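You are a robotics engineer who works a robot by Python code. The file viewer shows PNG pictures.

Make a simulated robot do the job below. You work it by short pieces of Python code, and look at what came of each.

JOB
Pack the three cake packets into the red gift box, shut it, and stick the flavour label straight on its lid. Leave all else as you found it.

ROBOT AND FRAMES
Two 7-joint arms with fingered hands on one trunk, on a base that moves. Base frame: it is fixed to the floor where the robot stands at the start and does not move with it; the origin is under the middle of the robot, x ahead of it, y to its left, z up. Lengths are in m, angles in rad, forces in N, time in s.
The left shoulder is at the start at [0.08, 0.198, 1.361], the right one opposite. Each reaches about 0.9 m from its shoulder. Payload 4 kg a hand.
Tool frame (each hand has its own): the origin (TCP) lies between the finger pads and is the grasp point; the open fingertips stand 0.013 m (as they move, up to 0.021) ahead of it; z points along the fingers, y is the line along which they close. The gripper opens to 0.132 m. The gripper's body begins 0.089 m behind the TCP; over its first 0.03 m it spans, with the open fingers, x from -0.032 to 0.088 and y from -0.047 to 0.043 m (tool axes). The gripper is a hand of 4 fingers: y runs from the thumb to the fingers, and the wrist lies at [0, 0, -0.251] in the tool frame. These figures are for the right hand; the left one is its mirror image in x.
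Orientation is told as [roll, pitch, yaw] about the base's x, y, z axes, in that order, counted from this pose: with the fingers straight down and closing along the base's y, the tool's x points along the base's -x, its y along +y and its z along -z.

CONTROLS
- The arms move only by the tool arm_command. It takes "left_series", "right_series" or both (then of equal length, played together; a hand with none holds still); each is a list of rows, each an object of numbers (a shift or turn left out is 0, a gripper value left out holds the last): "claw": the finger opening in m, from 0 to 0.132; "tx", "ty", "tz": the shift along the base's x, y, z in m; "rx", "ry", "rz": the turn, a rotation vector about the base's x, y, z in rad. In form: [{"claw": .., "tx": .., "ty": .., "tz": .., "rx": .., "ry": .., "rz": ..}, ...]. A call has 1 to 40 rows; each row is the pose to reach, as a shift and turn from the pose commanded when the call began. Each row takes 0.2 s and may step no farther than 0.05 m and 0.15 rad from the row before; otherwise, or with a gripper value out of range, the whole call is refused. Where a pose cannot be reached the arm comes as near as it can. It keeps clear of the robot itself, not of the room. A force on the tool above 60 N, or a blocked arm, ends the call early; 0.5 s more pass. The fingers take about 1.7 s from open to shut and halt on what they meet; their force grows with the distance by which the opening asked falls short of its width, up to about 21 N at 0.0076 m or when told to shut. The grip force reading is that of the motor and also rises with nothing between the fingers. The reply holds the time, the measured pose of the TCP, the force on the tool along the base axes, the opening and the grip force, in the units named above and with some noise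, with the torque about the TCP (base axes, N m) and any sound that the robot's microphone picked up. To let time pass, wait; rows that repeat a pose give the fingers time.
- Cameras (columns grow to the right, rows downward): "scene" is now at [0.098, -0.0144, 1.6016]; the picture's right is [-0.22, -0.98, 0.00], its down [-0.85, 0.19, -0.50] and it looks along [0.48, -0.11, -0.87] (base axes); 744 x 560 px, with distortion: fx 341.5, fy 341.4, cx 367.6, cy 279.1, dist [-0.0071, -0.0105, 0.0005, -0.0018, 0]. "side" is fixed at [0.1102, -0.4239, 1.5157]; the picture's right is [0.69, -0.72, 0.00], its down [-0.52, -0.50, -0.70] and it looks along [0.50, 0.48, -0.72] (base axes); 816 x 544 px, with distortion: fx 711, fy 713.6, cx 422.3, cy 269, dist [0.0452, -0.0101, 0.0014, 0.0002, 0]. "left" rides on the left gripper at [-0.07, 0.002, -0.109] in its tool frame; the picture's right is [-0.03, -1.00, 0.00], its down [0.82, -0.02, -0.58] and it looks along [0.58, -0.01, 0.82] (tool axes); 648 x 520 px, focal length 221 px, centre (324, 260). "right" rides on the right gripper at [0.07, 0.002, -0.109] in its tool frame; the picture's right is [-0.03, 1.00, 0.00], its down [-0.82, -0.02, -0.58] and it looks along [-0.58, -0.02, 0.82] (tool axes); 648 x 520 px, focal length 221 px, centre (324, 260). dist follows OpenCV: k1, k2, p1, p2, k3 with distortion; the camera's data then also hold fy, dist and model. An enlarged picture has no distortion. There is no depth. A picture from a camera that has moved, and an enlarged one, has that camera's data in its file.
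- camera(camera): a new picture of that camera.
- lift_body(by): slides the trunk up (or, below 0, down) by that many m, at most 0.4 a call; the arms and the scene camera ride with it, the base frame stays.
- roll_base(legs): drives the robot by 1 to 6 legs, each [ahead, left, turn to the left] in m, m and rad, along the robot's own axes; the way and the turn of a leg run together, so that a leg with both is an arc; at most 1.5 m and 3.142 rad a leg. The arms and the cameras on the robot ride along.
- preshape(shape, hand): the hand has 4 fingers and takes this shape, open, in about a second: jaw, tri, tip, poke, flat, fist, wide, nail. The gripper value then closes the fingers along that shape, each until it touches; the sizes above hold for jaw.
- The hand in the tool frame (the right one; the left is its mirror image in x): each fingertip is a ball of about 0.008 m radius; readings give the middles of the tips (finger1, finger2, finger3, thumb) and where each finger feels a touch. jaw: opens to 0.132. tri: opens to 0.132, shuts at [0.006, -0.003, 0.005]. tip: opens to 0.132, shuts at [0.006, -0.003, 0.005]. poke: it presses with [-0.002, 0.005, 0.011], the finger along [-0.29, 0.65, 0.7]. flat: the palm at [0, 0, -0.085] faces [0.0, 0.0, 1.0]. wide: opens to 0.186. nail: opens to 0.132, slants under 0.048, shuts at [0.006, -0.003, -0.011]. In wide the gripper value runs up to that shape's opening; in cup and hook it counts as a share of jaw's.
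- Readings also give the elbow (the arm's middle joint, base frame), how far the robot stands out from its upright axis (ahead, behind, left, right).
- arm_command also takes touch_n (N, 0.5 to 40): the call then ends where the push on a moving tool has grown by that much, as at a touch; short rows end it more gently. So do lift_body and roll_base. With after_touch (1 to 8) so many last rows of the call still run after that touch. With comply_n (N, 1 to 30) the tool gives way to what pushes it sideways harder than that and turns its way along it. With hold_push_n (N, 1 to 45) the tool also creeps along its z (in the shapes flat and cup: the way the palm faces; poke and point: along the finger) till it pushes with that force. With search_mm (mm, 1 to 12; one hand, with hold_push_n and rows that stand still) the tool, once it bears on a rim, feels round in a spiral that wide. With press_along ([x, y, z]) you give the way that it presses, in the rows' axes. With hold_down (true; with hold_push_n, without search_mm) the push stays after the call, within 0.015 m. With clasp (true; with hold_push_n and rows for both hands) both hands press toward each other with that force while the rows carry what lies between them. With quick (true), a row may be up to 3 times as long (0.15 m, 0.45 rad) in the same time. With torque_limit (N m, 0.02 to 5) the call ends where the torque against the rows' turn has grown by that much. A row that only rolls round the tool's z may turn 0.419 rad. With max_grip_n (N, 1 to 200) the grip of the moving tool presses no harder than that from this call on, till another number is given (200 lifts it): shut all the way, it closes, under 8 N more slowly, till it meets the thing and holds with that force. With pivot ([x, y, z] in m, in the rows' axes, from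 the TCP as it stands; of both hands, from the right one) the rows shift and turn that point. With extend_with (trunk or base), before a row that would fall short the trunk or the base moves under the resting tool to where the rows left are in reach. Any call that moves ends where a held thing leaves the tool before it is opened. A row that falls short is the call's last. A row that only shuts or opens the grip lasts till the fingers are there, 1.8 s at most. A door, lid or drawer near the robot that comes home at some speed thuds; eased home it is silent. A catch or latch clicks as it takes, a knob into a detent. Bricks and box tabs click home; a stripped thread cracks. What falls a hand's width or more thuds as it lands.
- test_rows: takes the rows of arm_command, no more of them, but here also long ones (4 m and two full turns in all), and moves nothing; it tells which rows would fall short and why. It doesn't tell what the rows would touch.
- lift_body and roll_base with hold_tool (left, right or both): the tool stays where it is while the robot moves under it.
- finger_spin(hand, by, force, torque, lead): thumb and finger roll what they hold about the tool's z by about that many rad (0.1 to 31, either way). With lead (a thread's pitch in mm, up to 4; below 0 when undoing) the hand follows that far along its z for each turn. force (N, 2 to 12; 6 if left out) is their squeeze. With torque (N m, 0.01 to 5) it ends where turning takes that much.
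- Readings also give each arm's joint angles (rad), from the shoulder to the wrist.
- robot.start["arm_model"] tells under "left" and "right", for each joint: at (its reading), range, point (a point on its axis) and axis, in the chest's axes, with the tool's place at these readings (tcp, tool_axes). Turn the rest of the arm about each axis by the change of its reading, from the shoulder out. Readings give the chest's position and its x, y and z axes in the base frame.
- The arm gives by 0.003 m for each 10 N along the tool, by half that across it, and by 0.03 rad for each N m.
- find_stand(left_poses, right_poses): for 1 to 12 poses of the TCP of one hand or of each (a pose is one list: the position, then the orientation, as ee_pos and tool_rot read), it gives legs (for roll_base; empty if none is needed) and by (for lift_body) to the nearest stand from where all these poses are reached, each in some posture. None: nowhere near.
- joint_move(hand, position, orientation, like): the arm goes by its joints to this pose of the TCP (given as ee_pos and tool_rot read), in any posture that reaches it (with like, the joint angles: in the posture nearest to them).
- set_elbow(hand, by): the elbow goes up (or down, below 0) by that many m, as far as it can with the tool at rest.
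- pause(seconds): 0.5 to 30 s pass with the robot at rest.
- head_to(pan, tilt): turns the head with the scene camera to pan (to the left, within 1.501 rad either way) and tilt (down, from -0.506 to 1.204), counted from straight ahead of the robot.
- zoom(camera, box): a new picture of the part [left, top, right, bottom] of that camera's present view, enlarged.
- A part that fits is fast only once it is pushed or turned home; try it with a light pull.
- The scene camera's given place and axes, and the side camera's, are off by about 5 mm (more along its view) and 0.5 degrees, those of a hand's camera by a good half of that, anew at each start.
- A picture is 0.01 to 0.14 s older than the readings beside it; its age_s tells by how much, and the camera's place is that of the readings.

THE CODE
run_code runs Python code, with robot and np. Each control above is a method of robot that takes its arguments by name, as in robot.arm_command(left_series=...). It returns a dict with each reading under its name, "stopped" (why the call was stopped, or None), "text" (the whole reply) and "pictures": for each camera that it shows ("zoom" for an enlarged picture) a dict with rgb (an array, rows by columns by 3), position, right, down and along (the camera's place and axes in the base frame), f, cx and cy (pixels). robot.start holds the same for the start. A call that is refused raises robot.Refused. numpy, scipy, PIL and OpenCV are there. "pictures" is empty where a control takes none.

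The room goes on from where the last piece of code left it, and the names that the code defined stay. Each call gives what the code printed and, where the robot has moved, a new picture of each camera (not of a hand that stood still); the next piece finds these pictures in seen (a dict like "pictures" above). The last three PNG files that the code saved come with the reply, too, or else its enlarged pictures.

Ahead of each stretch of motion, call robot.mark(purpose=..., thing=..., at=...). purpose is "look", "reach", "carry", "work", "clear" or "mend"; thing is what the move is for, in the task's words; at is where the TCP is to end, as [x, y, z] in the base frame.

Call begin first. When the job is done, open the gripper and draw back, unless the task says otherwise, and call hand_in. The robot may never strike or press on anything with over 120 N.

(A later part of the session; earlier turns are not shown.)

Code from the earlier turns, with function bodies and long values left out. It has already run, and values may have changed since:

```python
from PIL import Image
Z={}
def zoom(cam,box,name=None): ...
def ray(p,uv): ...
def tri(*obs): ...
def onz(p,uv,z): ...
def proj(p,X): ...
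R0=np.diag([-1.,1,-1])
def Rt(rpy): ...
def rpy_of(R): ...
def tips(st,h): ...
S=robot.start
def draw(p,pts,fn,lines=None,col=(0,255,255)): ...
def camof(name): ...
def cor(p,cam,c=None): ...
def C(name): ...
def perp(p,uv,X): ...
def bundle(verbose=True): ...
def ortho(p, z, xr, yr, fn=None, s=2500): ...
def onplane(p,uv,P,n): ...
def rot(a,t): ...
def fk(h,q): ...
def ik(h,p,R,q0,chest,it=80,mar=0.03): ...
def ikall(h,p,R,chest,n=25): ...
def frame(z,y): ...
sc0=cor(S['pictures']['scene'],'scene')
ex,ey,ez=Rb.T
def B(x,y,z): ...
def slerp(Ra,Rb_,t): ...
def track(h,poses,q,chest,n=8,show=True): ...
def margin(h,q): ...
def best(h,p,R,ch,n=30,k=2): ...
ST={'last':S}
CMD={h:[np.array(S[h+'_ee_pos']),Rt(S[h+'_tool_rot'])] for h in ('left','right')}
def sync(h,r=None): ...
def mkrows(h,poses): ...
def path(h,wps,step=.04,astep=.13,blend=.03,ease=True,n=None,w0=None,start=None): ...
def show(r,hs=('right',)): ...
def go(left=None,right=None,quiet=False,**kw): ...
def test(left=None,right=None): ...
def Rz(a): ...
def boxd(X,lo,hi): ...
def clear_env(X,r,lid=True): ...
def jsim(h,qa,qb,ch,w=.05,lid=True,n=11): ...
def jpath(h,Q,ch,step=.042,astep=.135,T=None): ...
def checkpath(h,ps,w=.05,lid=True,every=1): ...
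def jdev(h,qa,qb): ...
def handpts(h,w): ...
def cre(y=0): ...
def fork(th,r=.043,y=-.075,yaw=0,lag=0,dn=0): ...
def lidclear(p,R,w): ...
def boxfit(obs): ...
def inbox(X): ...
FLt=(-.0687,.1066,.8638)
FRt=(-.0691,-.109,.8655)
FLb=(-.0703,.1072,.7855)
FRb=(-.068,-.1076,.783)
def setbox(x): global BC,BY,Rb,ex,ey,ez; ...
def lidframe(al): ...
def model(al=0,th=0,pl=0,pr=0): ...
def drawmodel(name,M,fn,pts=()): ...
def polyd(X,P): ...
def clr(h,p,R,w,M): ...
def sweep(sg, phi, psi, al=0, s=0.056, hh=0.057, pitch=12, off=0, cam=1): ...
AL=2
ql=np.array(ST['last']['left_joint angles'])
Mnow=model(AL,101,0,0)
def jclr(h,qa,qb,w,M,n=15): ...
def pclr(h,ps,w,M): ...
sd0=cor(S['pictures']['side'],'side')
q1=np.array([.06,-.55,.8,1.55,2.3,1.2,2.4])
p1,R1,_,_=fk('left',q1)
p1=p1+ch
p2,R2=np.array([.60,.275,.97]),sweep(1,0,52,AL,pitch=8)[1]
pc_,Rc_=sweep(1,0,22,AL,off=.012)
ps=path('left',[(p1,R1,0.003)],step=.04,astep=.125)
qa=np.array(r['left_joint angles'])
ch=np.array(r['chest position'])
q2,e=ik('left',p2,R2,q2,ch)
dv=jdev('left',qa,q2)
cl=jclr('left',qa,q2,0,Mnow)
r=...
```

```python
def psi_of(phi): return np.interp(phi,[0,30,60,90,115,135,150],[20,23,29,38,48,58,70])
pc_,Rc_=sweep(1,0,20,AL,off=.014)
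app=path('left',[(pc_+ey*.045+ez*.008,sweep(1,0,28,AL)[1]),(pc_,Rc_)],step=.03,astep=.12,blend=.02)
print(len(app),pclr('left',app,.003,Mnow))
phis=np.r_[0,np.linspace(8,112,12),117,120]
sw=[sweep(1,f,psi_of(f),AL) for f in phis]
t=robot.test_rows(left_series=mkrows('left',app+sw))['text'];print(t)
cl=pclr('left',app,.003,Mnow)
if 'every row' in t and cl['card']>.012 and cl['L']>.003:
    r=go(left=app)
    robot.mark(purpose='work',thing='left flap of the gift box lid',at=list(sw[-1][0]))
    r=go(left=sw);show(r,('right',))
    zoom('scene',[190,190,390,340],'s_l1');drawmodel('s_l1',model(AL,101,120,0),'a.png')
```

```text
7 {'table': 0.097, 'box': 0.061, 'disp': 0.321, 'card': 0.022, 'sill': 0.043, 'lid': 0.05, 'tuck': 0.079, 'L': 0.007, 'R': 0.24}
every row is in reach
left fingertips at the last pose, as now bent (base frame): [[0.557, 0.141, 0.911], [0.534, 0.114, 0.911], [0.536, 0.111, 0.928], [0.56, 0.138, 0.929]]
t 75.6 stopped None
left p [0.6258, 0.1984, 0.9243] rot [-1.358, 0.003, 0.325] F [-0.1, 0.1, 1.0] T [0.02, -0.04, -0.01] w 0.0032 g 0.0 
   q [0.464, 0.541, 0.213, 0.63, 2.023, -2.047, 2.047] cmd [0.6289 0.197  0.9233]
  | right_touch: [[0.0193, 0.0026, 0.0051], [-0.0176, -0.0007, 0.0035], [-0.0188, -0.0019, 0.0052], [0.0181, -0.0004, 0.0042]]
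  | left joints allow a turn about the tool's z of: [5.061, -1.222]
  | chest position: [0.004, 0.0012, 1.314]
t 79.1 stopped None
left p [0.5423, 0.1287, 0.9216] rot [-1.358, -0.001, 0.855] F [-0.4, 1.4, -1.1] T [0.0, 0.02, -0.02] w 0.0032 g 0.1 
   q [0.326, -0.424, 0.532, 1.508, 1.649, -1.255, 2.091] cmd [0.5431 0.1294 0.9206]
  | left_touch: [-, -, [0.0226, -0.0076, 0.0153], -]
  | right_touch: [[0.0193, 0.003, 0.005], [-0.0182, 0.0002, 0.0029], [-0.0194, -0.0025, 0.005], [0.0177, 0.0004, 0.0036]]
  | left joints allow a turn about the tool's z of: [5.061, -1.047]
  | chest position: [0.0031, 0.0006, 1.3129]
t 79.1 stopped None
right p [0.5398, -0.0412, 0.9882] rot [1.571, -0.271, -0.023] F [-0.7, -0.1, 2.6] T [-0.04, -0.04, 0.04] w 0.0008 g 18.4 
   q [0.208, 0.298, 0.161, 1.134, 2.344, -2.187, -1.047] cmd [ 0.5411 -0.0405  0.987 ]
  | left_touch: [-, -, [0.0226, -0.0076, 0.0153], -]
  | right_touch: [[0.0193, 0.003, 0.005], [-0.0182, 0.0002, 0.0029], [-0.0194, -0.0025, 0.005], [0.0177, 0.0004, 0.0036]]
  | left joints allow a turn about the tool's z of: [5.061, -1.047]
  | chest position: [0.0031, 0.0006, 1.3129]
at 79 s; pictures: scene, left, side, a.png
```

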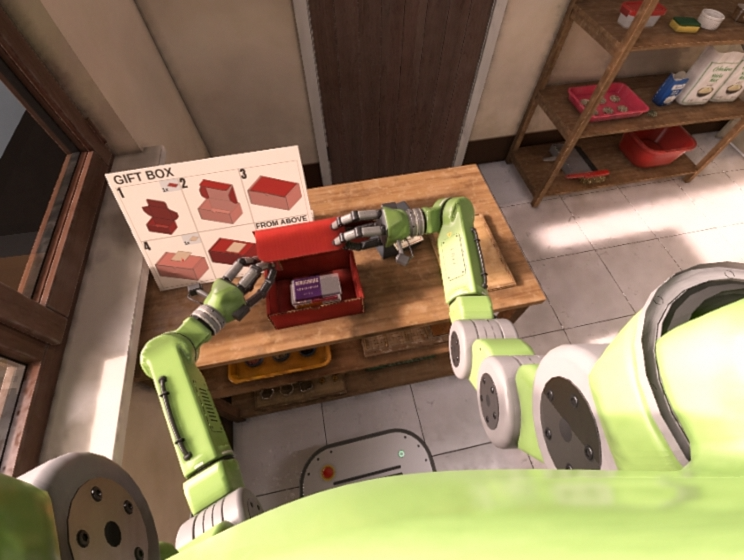

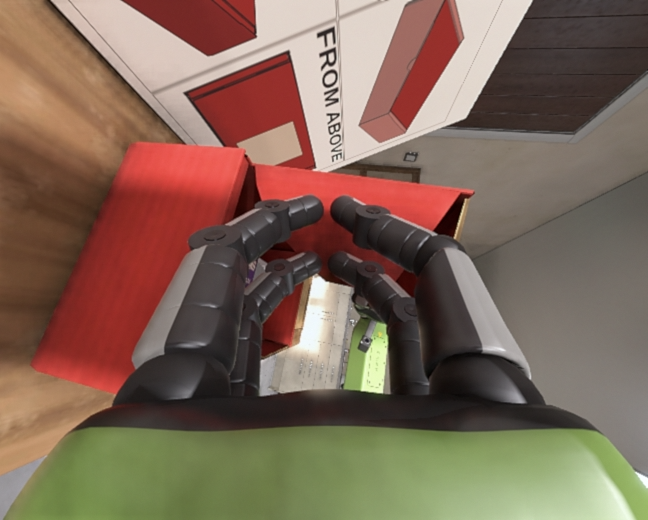

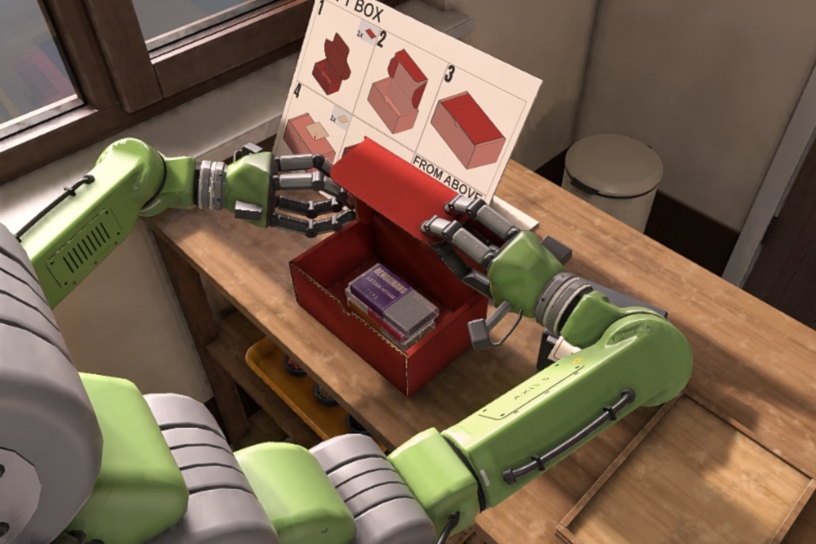

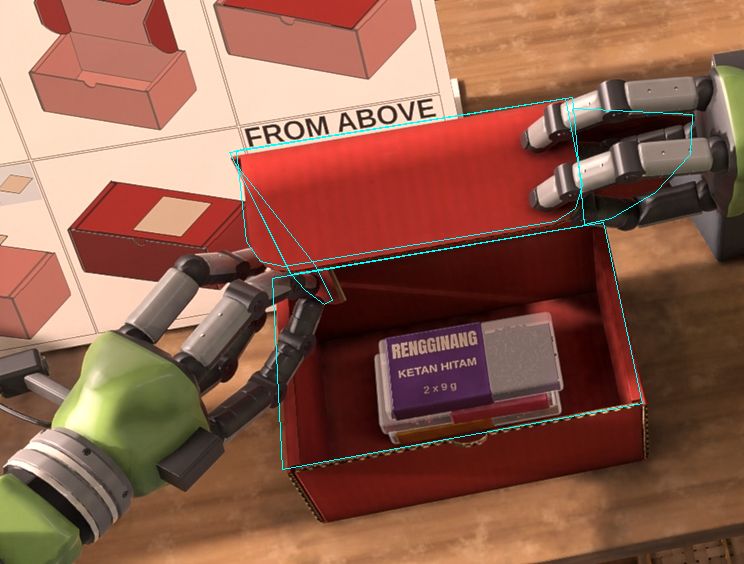

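```python
zoom('left',[150,0,370,180],'l_from')
back=[sweep(1,f,psi,AL,s=s_) for f,psi,s_ in((112,52,.057),(98,54,.060),(84,58,.066),(74,62,.074))]
robot.mark(purpose='clear',thing='left flap of the gift box lid',at=list(back[-1][0]))
r=go(left=back)
zoom('scene',[215,200,339,300],'s_l2');drawmodel('s_l2',model(AL,101,100,0),'a.png')
zoom('side',[290,120,440,280],'d_l2');drawmodel('d_l2',model(AL,101,100,0),'b.png')
Image.fromarray(Z['l_from']['rgb']).save('c.png')
```

```text
t 80.5 stopped None
left p [0.525, 0.1795, 0.9205] rot [-1.361, -0.001, 1.06] F [-0.1, 0.1, 0.0] T [-0.02, 0.01, 0.0] w 0.0035 g 0.0 
   q [0.417, -0.55, 0.536, 1.611, 1.595, -1.117, 2.059] cmd [0.5254 0.1803 0.9201]
  | right_touch: [[0.0193, 0.0019, 0.0051], [-0.0177, 0.0002, 0.0024], [-0.0189, -0.0024, 0.0056], [0.0174, 0.0004, 0.0033]]
  | left joints allow a turn about the tool's z of: [5.061, -1.047]
  | chest position: [0.0028, 0.0004, 1.3129]
at 80 s; pictures: scene, left, side, a.png, b.png, c.png
```

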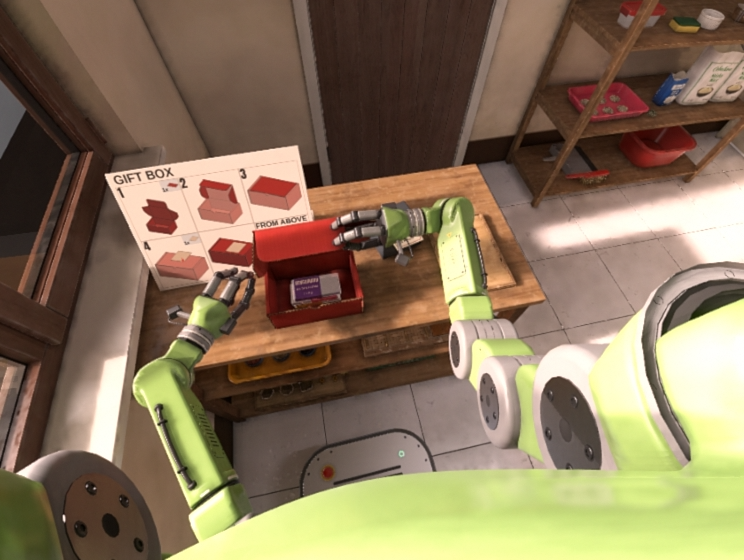

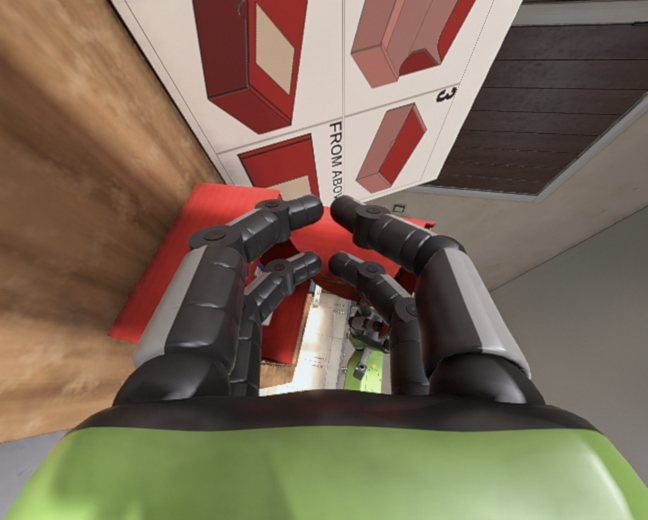

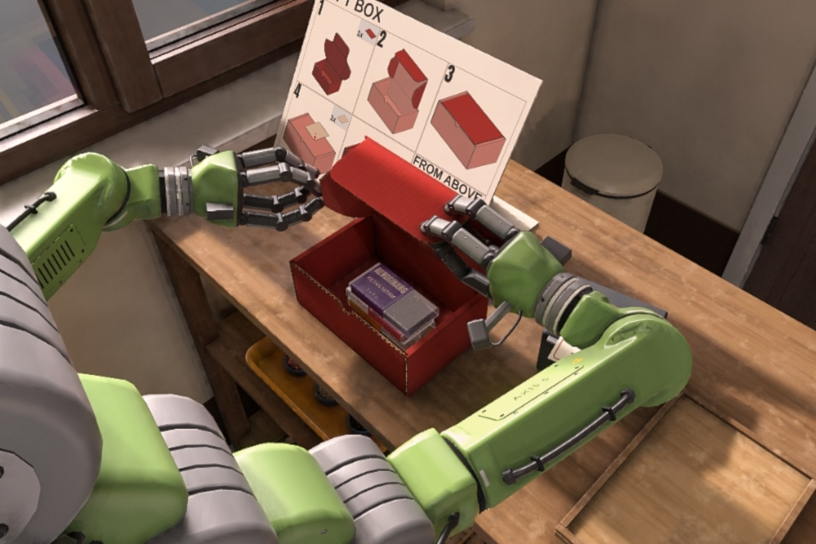

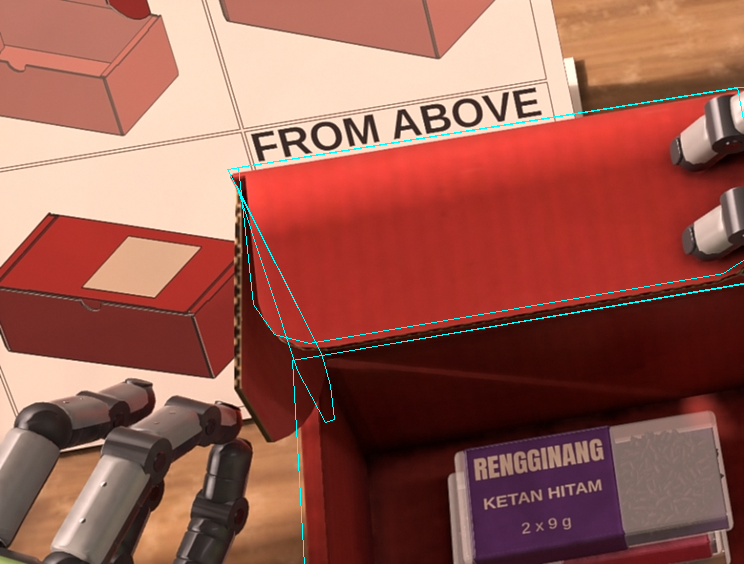

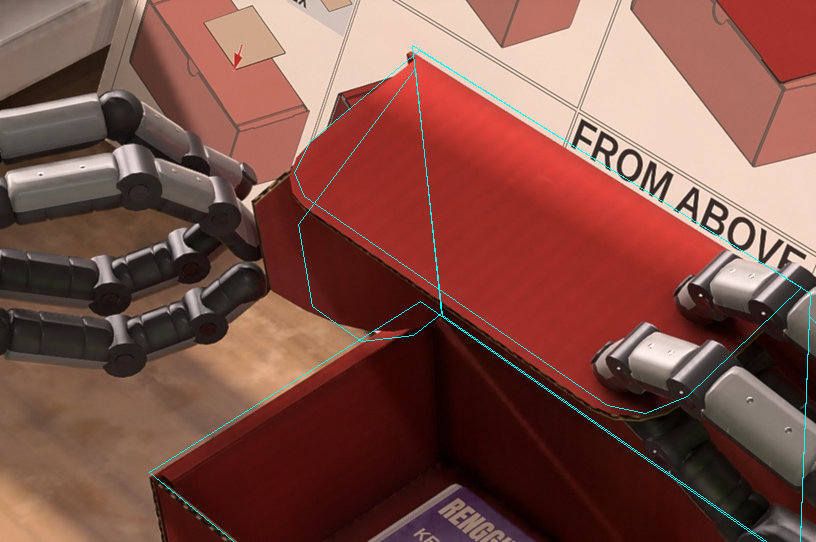

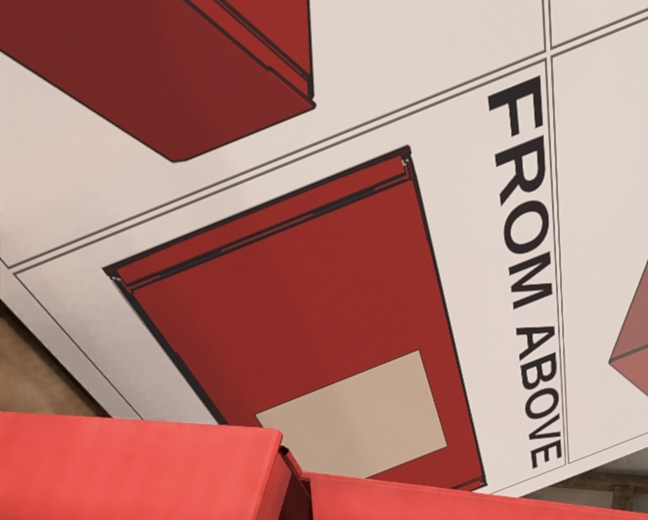

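```python
def flapang(X,sg,al):
    H,U,N=lidframe(al);v=X-(H+sg*ey*.097)
    return round(float(np.degrees(np.arctan2(v@N,sg*v@ey))),1),round(float(np.hypot(v@N,v@ey)),4),round(float(v@U),4)
for a,b in (((237,387),(254,202)),((268,441),(265,291))):
    X,e=tri((C('s_l2'),a),(C('d_l2'),b));print(X,e,flapang(X,1,AL))
for X in tips(ST['last'],'left'): print('tip',flapang(X,1,AL))
print('pushed',flapang(np.array([0.5423,0.1287,0.9216])+Rt([-1.358,-0.001,0.855])@np.array([0.0226,-0.0076,0.0153]),1,AL))
zoom('left',[230,170,470,360],'l_l2')
zoom('side',[290,120,440,280],'d_l2b')
```

```text
[0.515  0.1427 0.9614] [0.0002, 0.0002] (82.2, 0.0731, 0.0995)
[0.5156 0.1432 0.9192] [0.0012, 0.0012] (82.0, 0.0741, 0.0573)
tip (41.1, 0.0818, 0.0487)
tip (67.2, 0.0757, 0.0479)
tip (67.9, 0.0726, 0.0674)
tip (40.5, 0.0772, 0.0675)
pushed (123.4, 0.0572, 0.063)
at 80 s; pictures: 118_zoom.png, 119_zoom.png
```

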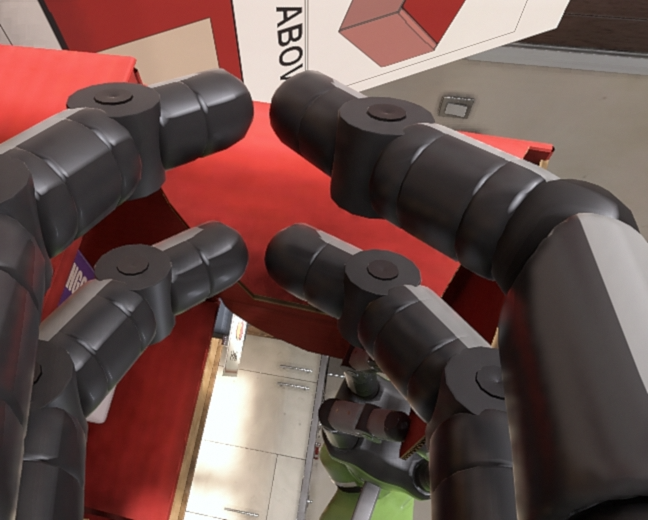

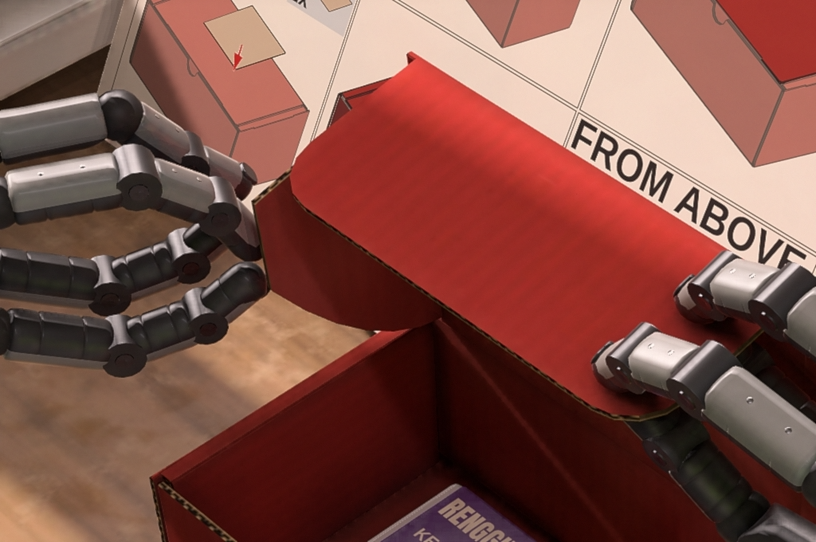

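```python
sw=[sweep(1,f,psi,AL,s=s_,hh=.055) for f,psi,s_ in((80,60,.064),(92,58,.058),(104,58,.056),(115,59,.056),(124,60,.056),(131,62,.056),(135,63,.056))]
print([clr('left',*q,.003,model(AL,101,140,0)) for q in sw[-2:]])
robot.mark(purpose='work',thing='left flap of the gift box lid',at=list(sw[-1][0]))
r=go(left=sw)
def touchpts(r,h):
    import re
    l=[x for x in r['text'].split('\n') if x.startswith(h+'_touch')]
    if not l: return []
    return [np.array(r[h+'_ee_pos'])+Rt(r[h+'_tool_rot'])@np.array(eval(m)) for m in re.findall(r'\[[-\d., e]+\]',l[0].split(':',1)[1].strip()[1:]) if len(eval(m))==3]
print([flapang(X,1,AL) for X in touchpts(r,'left')])
robot.mark(purpose='clear',thing='left flap of the gift box lid',at=[.52,.2,.92])
back=[sweep(1,f,psi,AL,s=s_,hh=.055) for f,psi,s_ in((126,60,.056),(112,55,.057),(96,50,.059),(78,45,.064))]
r=go(left=back)
zoom('scene',[215,200,339,300],'s_l3');drawmodel('s_l3',model(AL,101,95,0),'a.png')
zoom('side',[290,120,440,280],'d_l3');drawmodel('d_l3',model(AL,101,95,0),'b.png')
```

```text
[{'table': 0.093, 'box': 0.013, 'disp': 0.256, 'card': 0.107, 'sill': 0.196, 'lid': 0.02, 'tuck': 0.009, 'L': 0.006, 'R': 0.16}, {'table': 0.093, 'box': 0.013, 'disp': 0.253, 'card': 0.106, 'sill': 0.202, 'lid': 0.018, 'tuck': 0.007, 'L': 0.002, 'R': 0.156}]
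t 82.4 stopped None
left p [0.5457, 0.1192, 0.9204] rot [-1.363, 0.001, 1.073] F [-0.5, 1.9, -1.2] T [0.02, 0.04, -0.02] w 0.0029 g 0.0 
   q [0.152, -0.555, 0.541, 1.604, 1.422, -0.796, 2.07] cmd [0.5459 0.1175 0.9189]
  | left_touch: [-, -, [0.0225, -0.0061, 0.0142], -]
  | right_touch: [[0.0192, 0.0032, 0.0061], [-0.017, 0.0004, 0.0034], [-0.0188, -0.0032, 0.005], [0.0178, 0.0007, 0.0035]]
  | left joints allow a turn about the tool's z of: [5.061, -0.873]
  | chest position: [0.0029, 0.0006, 1.3129]
[(135.4, 0.056, 0.0604)]
t 83.7 stopped None
left p [0.5397, 0.1729, 0.9169] rot [-1.361, 0.006, 0.766] F [-0.1, 0.5, 0.3] T [0.02, -0.01, 0.04] w 0.0035 g 0.1 
   q [0.487, -0.316, 0.532, 1.386, 1.805, -1.555, 2.122] cmd [0.5383 0.1711 0.9184]
  | right_touch: [[0.0194, 0.0031, 0.0054], [-0.0176, -0.0001, 0.0022], [-0.0186, -0.0026, 0.0049], [0.0178, 0.0003, 0.0039]]
  | left joints allow a turn about the tool's z of: [5.061, -0.873]
  | chest position: [0.0012, 0.0008, 1.3127]
at 84 s; pictures: scene, left, side, a.png, b.png
```

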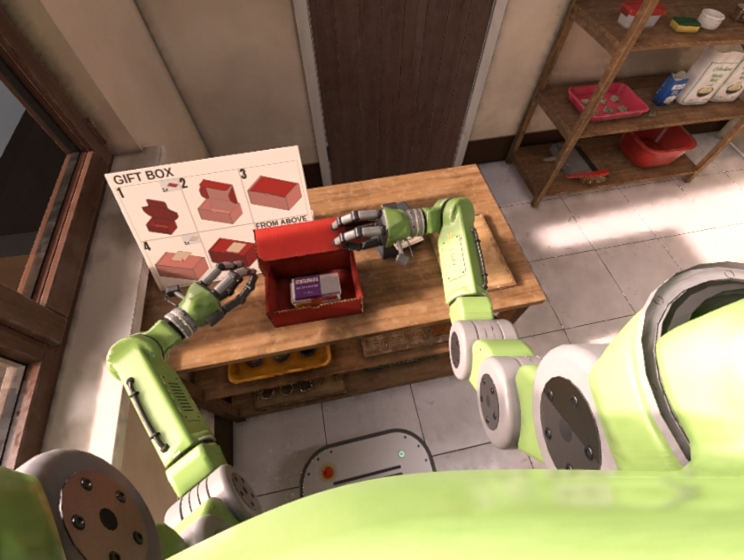

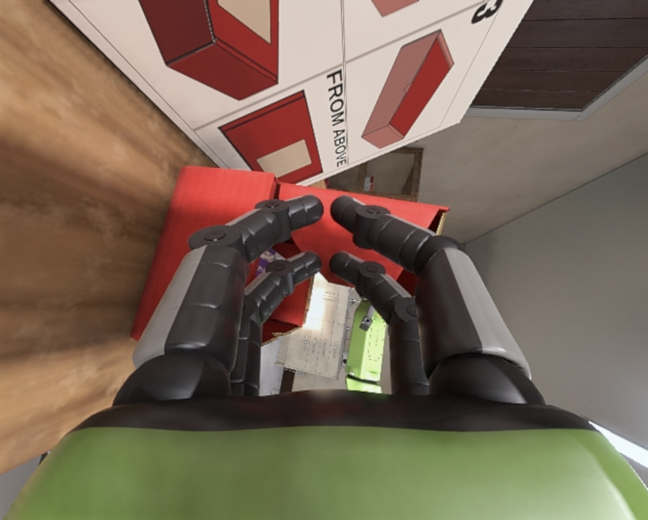

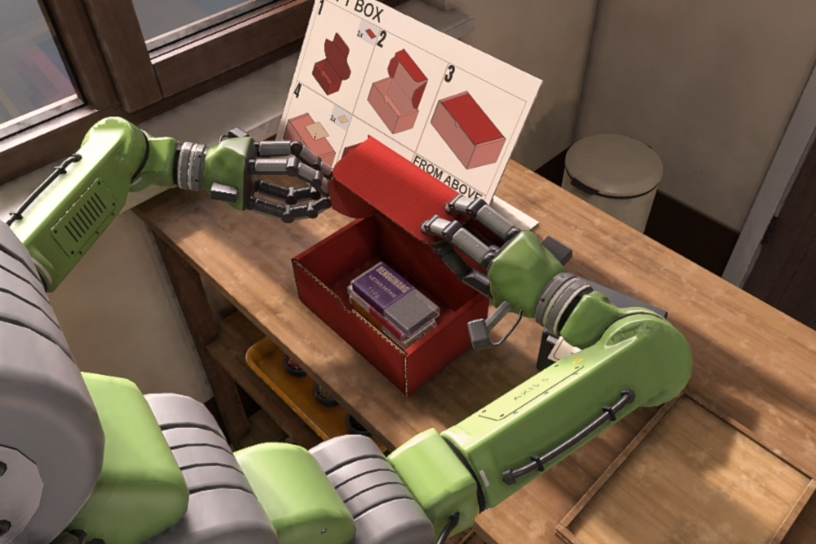

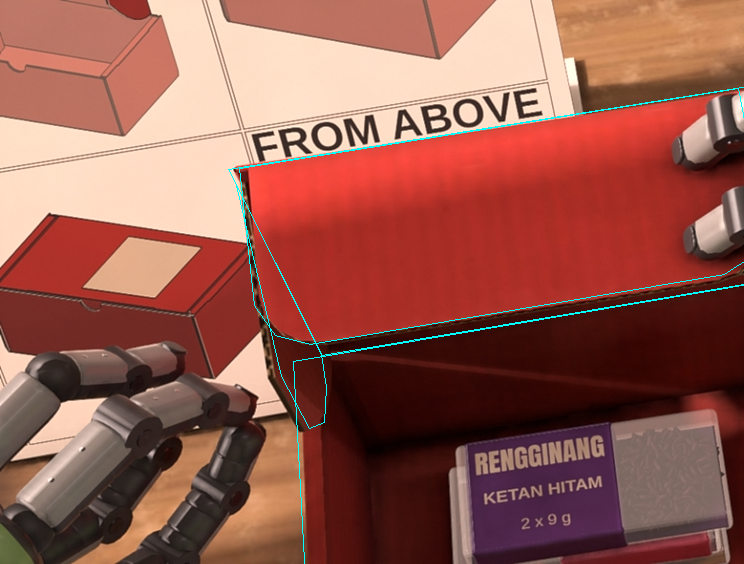

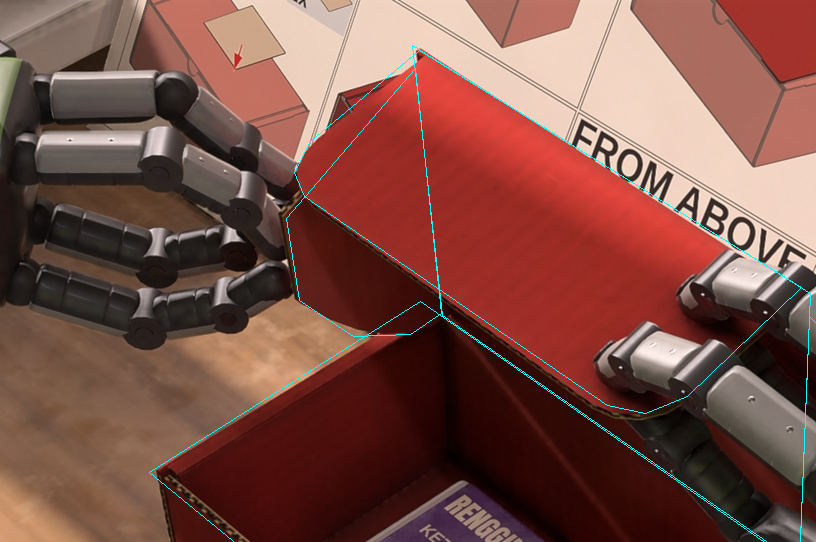

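```python
zoom('scene',[235,215,385,335],'s_b3');zoom('side',[270,200,500,400],'d_b3')
Rh=frame(-ey*np.cos(np.radians(25))-ez*np.sin(np.radians(25)),ex)
if Rh[2,0]>0: Rh=frame(Rh[:,2],-ex)
print(Rh)
ph=B(0,.096,.829);ppre=ph-Rh[:,2]*.065
ps=path('left',[(B(.005,.175,.90),slerp(CMD['left'][1],Rh,.45),.06),(ppre,Rh,.132)],step=.03,blend=.02)
print(len(ps),pclr('left',ps,0,model(AL,101,92,0)));test(left=ps+[(ph,Rh)])
q=np.array(ST['last']['left_joint angles'])
for x in ps+[(ph,Rh)]: q,e=ik('left',x[0],x[1],q,ch)
print(q,e,fk('left',q)[2]+ch)
```

```text
[[ 0.0098  0.9997 -0.021 ]
 [ 0.4225 -0.0232 -0.9061]
 [-0.9063 -0.     -0.4226]]
17 {'table': 0.043, 'box': 0.025, 'disp': 0.309, 'card': 0.038, 'sill': 0.044, 'lid': 0.036, 'tuck': 0.048, 'L': 0.016, 'R': 0.217}
every row is in reach
left fingertips at the last pose, as now bent (base frame): [[0.53, 0.119, 0.843], [0.531, 0.134, 0.81], [0.511, 0.135, 0.811], [0.511, 0.12, 0.843]]
[ 0.3481  0.4342  0.0568  0.8835  1.885  -2.2834  0.4873] 0.0001701945361947083 [[0.0804 0.1977 1.4133]
 [0.0805 0.1977 1.3132]
 [0.147  0.2218 1.1609]
 [0.2514 0.2597 1.0298]
 [0.3349 0.29   0.9756]
 [0.5263 0.3594 0.9353]
 [0.5248 0.2959 0.9057]]
at 84 s; pictures: scene, side, 125_zoom.png, 126_zoom.png
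```

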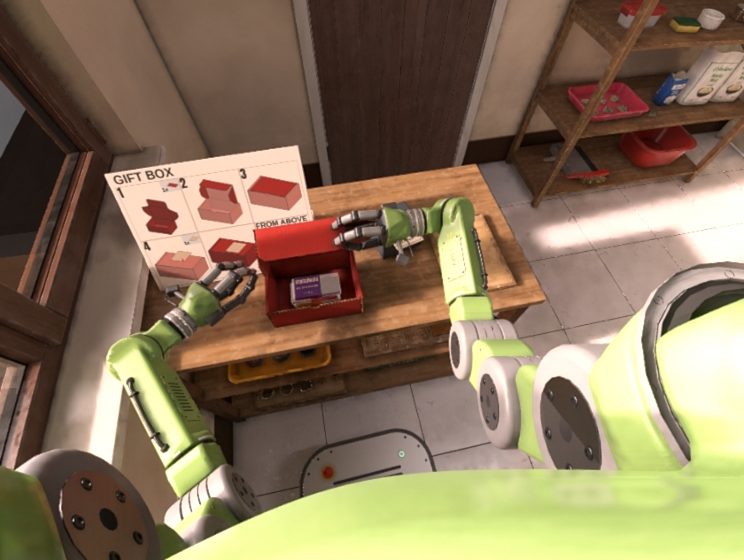

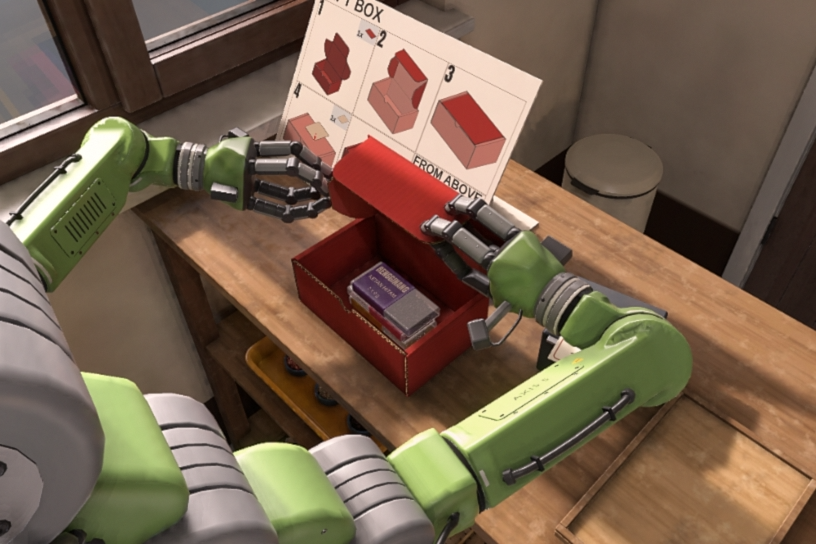

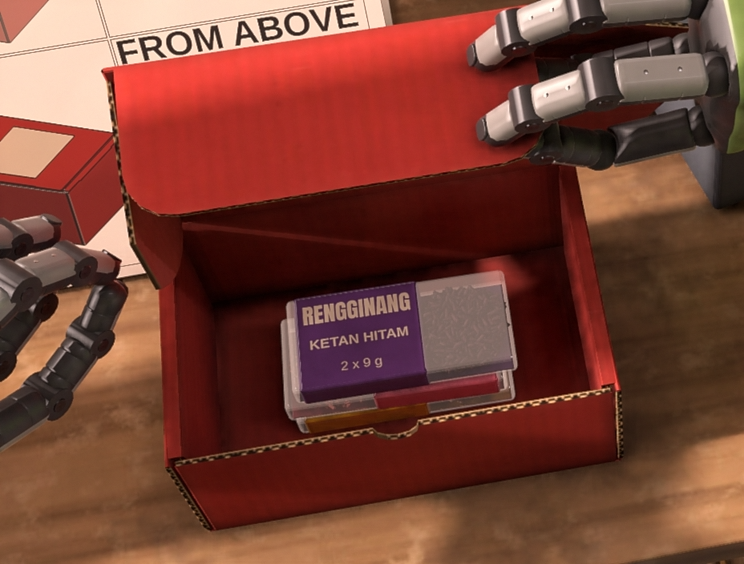

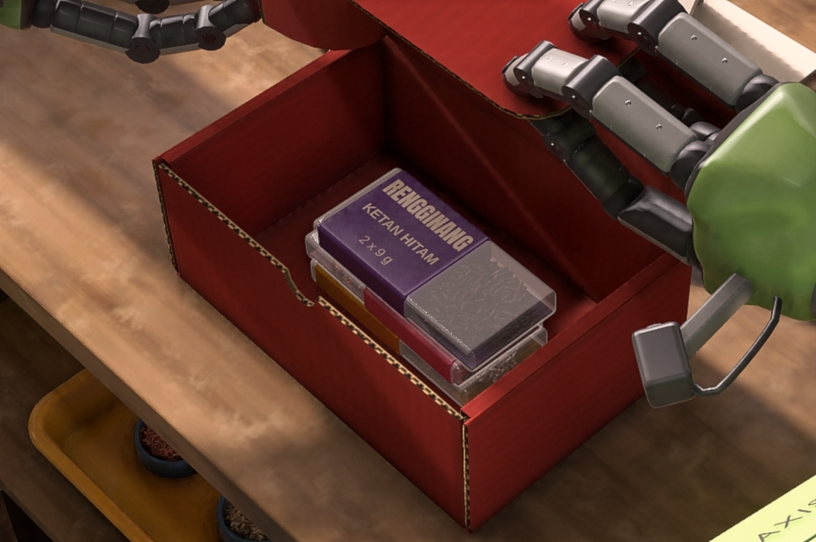

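```python
bx=boxfit([('s_b3',(171,465),FLt),('s_b3',(616,387),FRt),('s_b3',(210,530),FLb),('s_b3',(620,458),FRb),('d_b3',(159,162),FLt),('d_b3',(467,419),FRt),('d_b3',(471,529),FRb),('d_b3',(178,273),FLb)])
setbox(bx);AL=2
print('card foot',onz(C('s_card'),(206,516),.785),onz(C('s_card'),(539,456),.785),onz(C('d_box2'),(300,92),.785),'TL',onz(C('s_card'),(31,148),1.045))
Rh=frame(-ey*np.cos(np.radians(25))-ez*np.sin(np.radians(25)),ex)
ph=B(0,.096,.829);ppre=B(-.008,.15,.866)
ps=path('left',[(B(0,.17,.90),slerp(CMD['left'][1],Rh,.45),.06),(ppre,Rh,.132)],step=.03,blend=.02)
print(len(ps),pclr('left',ps,0,model(AL,101,92,0)))
robot.mark(purpose='reach',thing='red gift box (to hold it steady)',at=list(ph))
r=go(left=ps)
r=robot.preshape(shape='wide',hand='left');ST['last']=r;show(r,('left',));print(r['left_fingertips'])
```

```text
box [ 0.5214  0.0345 -0.038 ] rms 0.0004942529646718279
card foot [0.623  0.4265 0.785 ] [0.6188 0.1598 0.785 ] [0.6291 0.2013 0.785 ] TL [0.7721 0.4214 1.045 ]
17 {'table': 0.049, 'box': 0.023, 'disp': 0.304, 'card': 0.045, 'sill': 0.045, 'lid': 0.031, 'tuck': 0.049, 'L': 0.017, 'R': 0.219}
t 87.5 stopped None
left p [0.5202, 0.1855, 0.8654] rot [0.002, -1.139, -1.614] F [-0.4, 0.7, 0.9] T [0.0, -0.02, -0.05] w 0.1191 g 0.0 
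   q [0.45, 0.435, 0.182, 0.838, 2.07, -2.555, 0.693] cmd [0.5191 0.1847 0.866 ]
  | right_touch: [[0.0184, 0.0028, 0.0056], [-0.0174, -0.0001, 0.0022], [-0.0192, -0.0027, 0.0047], [0.0172, -0.0005, 0.0043]]
  | left joints allow a turn about the tool's z of: [3.665, -2.618]
  | chest position: [0.0017, 0.0008, 1.3126]
t 88.6 stopped None
left p [0.5201, 0.1853, 0.8653] rot [-0.001, -1.138, -1.612] F [-0.9, -0.4, -0.5] T [-0.03, -0.01, -0.01] w 0.1852 g 0.1 
   q [0.45, 0.435, 0.183, 0.838, 2.07, -2.555, 0.693] cmd [0.5191 0.1847 0.866 ]
  | right_touch: [[0.019, 0.0035, 0.0051], [-0.0176, 0.0, 0.0029], [-0.0192, -0.0025, 0.0047], [0.0182, -0.0004, 0.0035]]
  | chest position: [0.0017, 0.0008, 1.3126]
[[-0.0177, 0.1026, -0.0123], [0.0179, 0.101, -0.0119], [0.0178, -0.1018, -0.0124], [-0.0179, -0.101, -0.0138]]
at 89 s; pictures: scene, left, side
```

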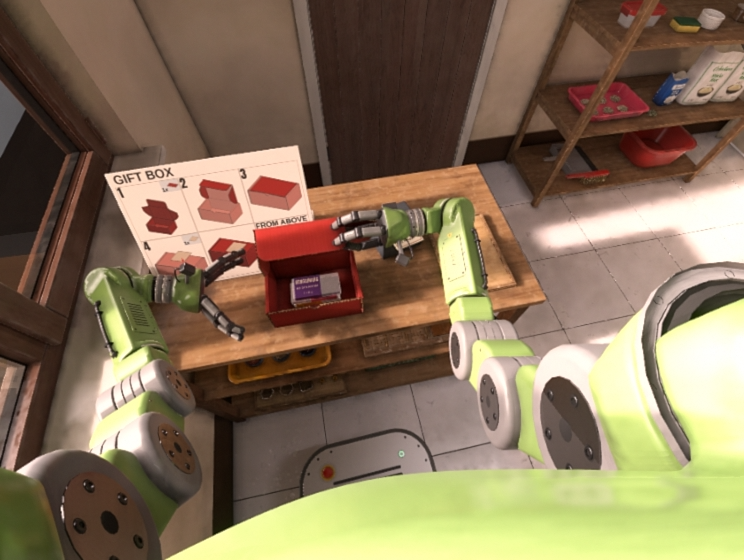

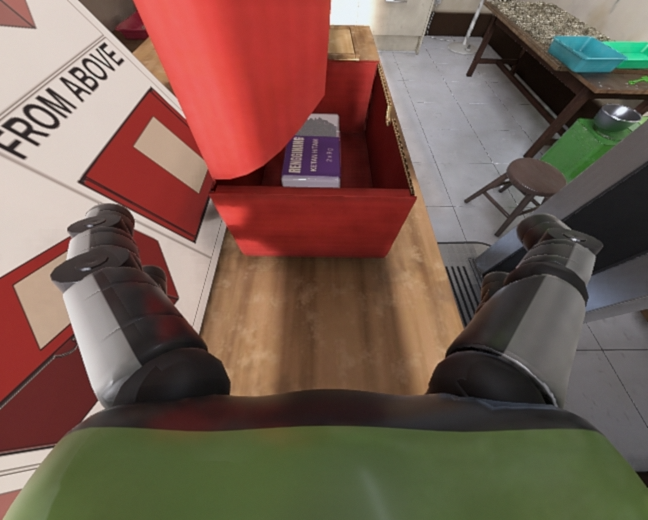

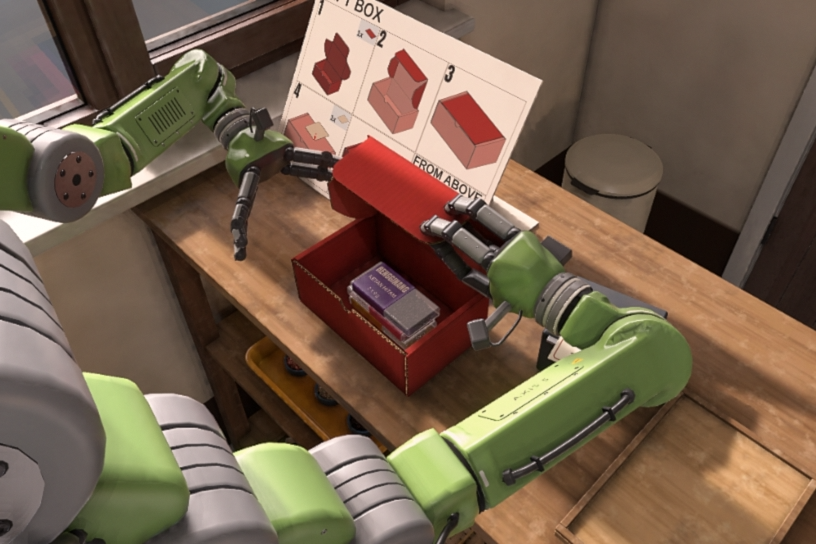

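```python
zoom('left',[60,70,240,260],'l_from2')
zoom('left',[160,0,460,280],'l_box2')
```

```text
at 89 s; pictures: 132_zoom.png, 133_zoom.png
```

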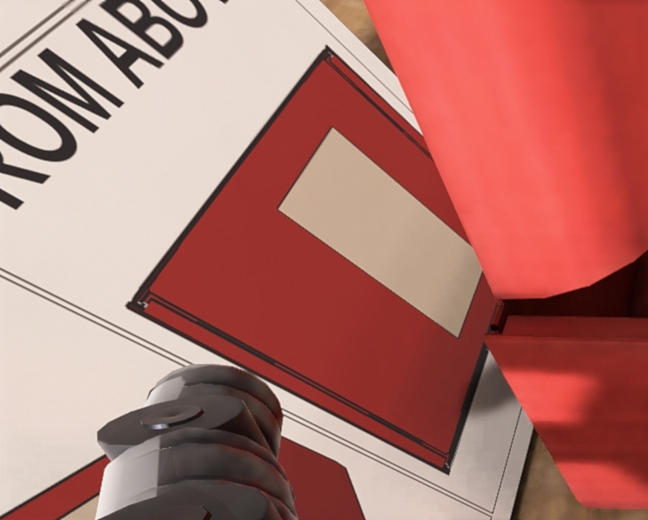

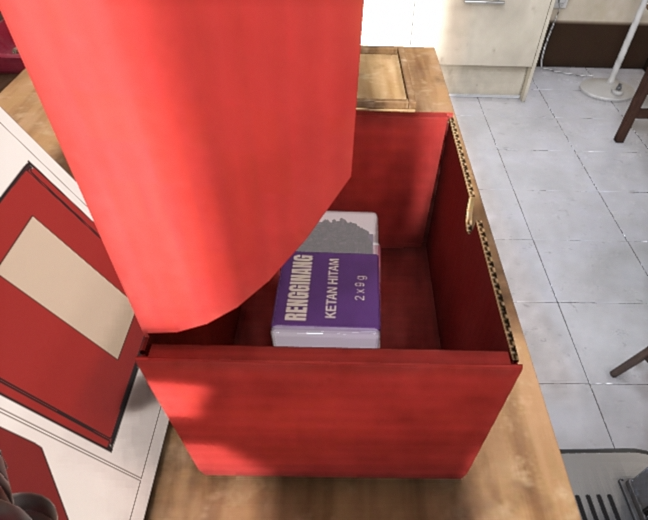

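```python
cp=np.array([.623,.4265,.785]);cu=np.array([.7679-.6175,0,1.0451-.785]);cu/=np.linalg.norm(cu);cv=np.array([.6175-.623,.0056-.4265,0]);cv/=np.linalg.norm(cv);cu-=cv*(cu@cv);cn=np.cross(cu,cv)
def cardxy(n,uv):
    X=onplane(C(n),uv,cp,cn)-cp;return np.array([X@cv,X@cu])
TL_,TR_,BL_=[cardxy('l_from2',u) for u in((127,305),(327,46),(450,472))]
A=np.array([TR_-TL_,BL_-TL_]).T;print(A)
for u in((278,209),(333,127),(459,337)): print(np.linalg.solve(A,cardxy('l_from2',u)-TL_)*[.219,.140])
# refit box with the left camera too
print([inbox(onz(C('l_box2'),u,z)) for u,z in (((137,357),.8645),((522,365),.8645),((200,475),.785),((463,478),.785))])
ps=path('left',[(B(-.002,.125,.845),Rh),(ph,Rh)],step=.018,blend=.015)
ps=[(p,R,float(c)) for (p,R,_),c in zip(ps,np.interp(range(len(ps)),[0,2,len(ps)],[.172,.160,.158]))]
r=go(left=ps);print(r['left_fingertips'])
```

```text
[[ 0.1232  0.0011]
 [ 0.0004 -0.0795]]
[0.0911 0.0206]
[0.1673 0.0206]
[0.0916 0.1197]
[array([0.0701, 0.105 , 0.8645]), array([-0.0723,  0.1043,  0.8645]), array([0.0698, 0.1078, 0.785 ]), array([-0.0709,  0.1064,  0.785 ])]
t 90.0 stopped None
left p [0.5244, 0.1309, 0.8291] rot [-0.001, -1.138, -1.612] F [1.1, 1.3, 0.1] T [-0.03, 0.02, 0.06] w 0.1583 g 0.1 
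   q [0.342, 0.45, 0.077, 0.833, 1.883, -2.286, 0.468] cmd [0.525  0.1304 0.829 ]
  | left_touch: [[-0.0203, 0.0705, -0.025], -, -, -]
  | right_touch: [[0.0189, 0.0023, 0.0048], [-0.0178, 0.0006, 0.0035], [-0.0195, -0.0031, 0.0042], [0.0177, 0.0002, 0.0046]]
  | left joints allow a turn about the tool's z of: [3.491, -2.793]
  | chest position: [0.003, 0.001, 1.3127]
[[-0.0188, 0.0857, -0.0018], [0.0185, 0.0856, -0.0023], [0.0183, -0.0844, -0.0008], [-0.0184, -0.0843, -0.0018]]
at 90 s; pictures: scene, left, side
```

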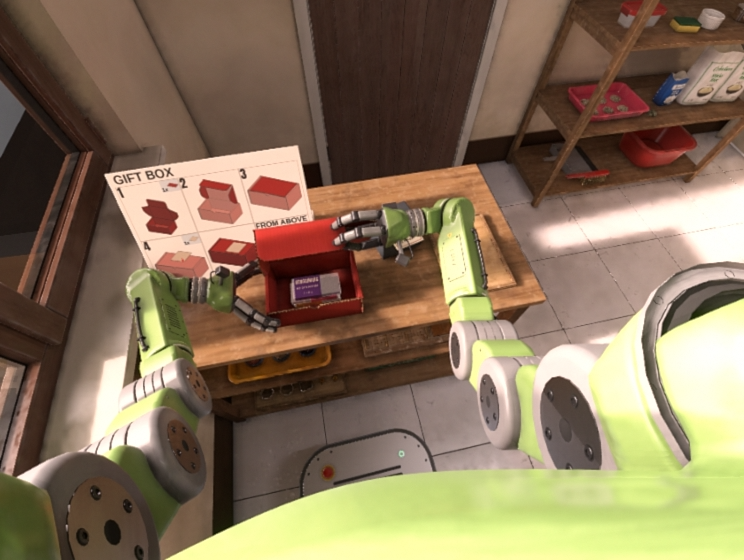

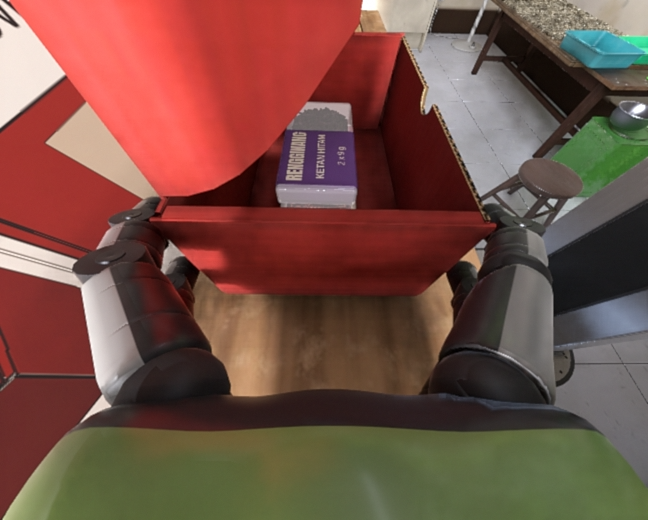

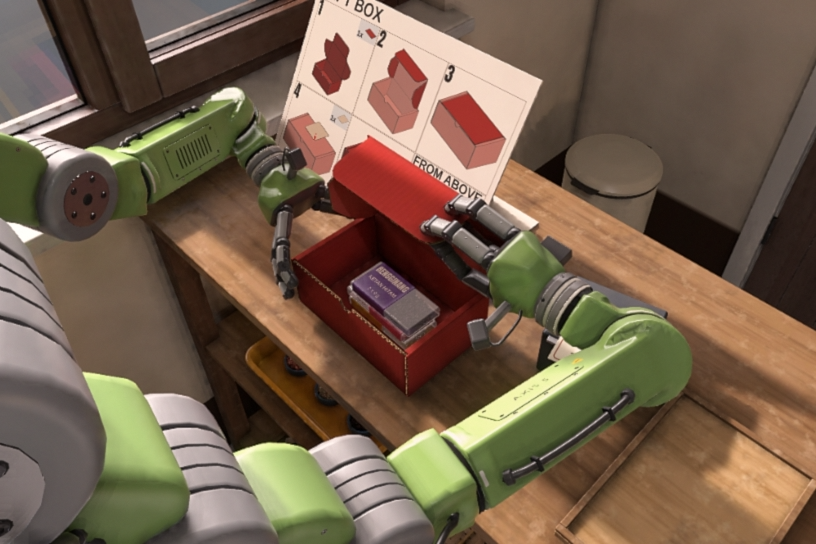

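```python
r=go(left=[(ph,Rh,.125)],max_grip_n=10);print(r['left_fingertips']);show(r,('right',))
zoom('scene',[225,215,385,340],'s_b4');zoom('side',[260,200,500,400],'d_b4')
drawmodel('s_b4',model(AL,101,92,0),'a.png');drawmodel('d_b4',model(AL,101,92,0),'b.png')
```

```text
t 90.9 stopped None
left p [0.5249, 0.1315, 0.8294] rot [0.003, -1.14, -1.61] F [0.6, 1.1, 0.2] T [-0.08, -0.01, 0.13] w 0.1452 g 8.4 
   q [0.346, 0.45, 0.077, 0.833, 1.885, -2.286, 0.468] cmd [0.525  0.1304 0.829 ]
  | left_mean force: [-0.24, 1.57, 0.46]
  | left_touch: [[-0.0194, 0.0721, -0.0235], [0.0178, 0.0721, -0.0065], [0.0185, -0.0687, -0.0034], [-0.0194, -0.0685, -0.0219]]
  | right_mean force: [-0.44, -1.25, 2.91]
  | right_touch: [[0.0197, 0.0022, 0.0047], [-0.0179, 0.0003, 0.0026], [-0.0191, -0.0033, 0.0048], [0.0173, 0.0003, 0.0042]]
  | left joints allow a turn about the tool's z of: [3.491, -2.793]
  | chest position: [0.0031, 0.0012, 1.3127]
[[-0.0181, 0.0831, -0.0009], [0.019, 0.0786, 0.0015], [0.0172, -0.0751, 0.0036], [-0.0187, -0.0796, 0.0008]]
t 90.9 stopped None
right p [0.5402, -0.0413, 0.988] rot [1.57, -0.269, -0.027] F [-1.6, -1.4, 4.6] T [-0.01, -0.06, -0.05] w 0.0008 g 18.2 
   q [0.209, 0.293, 0.164, 1.141, 2.344, -2.185, -1.047] cmd [ 0.5411 -0.0405  0.987 ]
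  | left_mean force: [-0.24, 1.57, 0.46]
  | left_touch: [[-0.0194, 0.0721, -0.0235], [0.0178, 0.0721, -0.0065], [0.0185, -0.0687, -0.0034], [-0.0194, -0.0685, -0.0219]]
  | right_mean force: [-0.44, -1.25, 2.91]
  | right_touch: [[0.0197, 0.0022, 0.0047], [-0.0179, 0.0003, 0.0026], [-0.0191, -0.0033, 0.0048], [0.0173, 0.0003, 0.0042]]
  | left joints allow a turn about the tool's z of: [3.491, -2.793]
  | chest position: [0.0031, 0.0012, 1.3127]
at 91 s; pictures: scene, left, side, a.png, b.png
```

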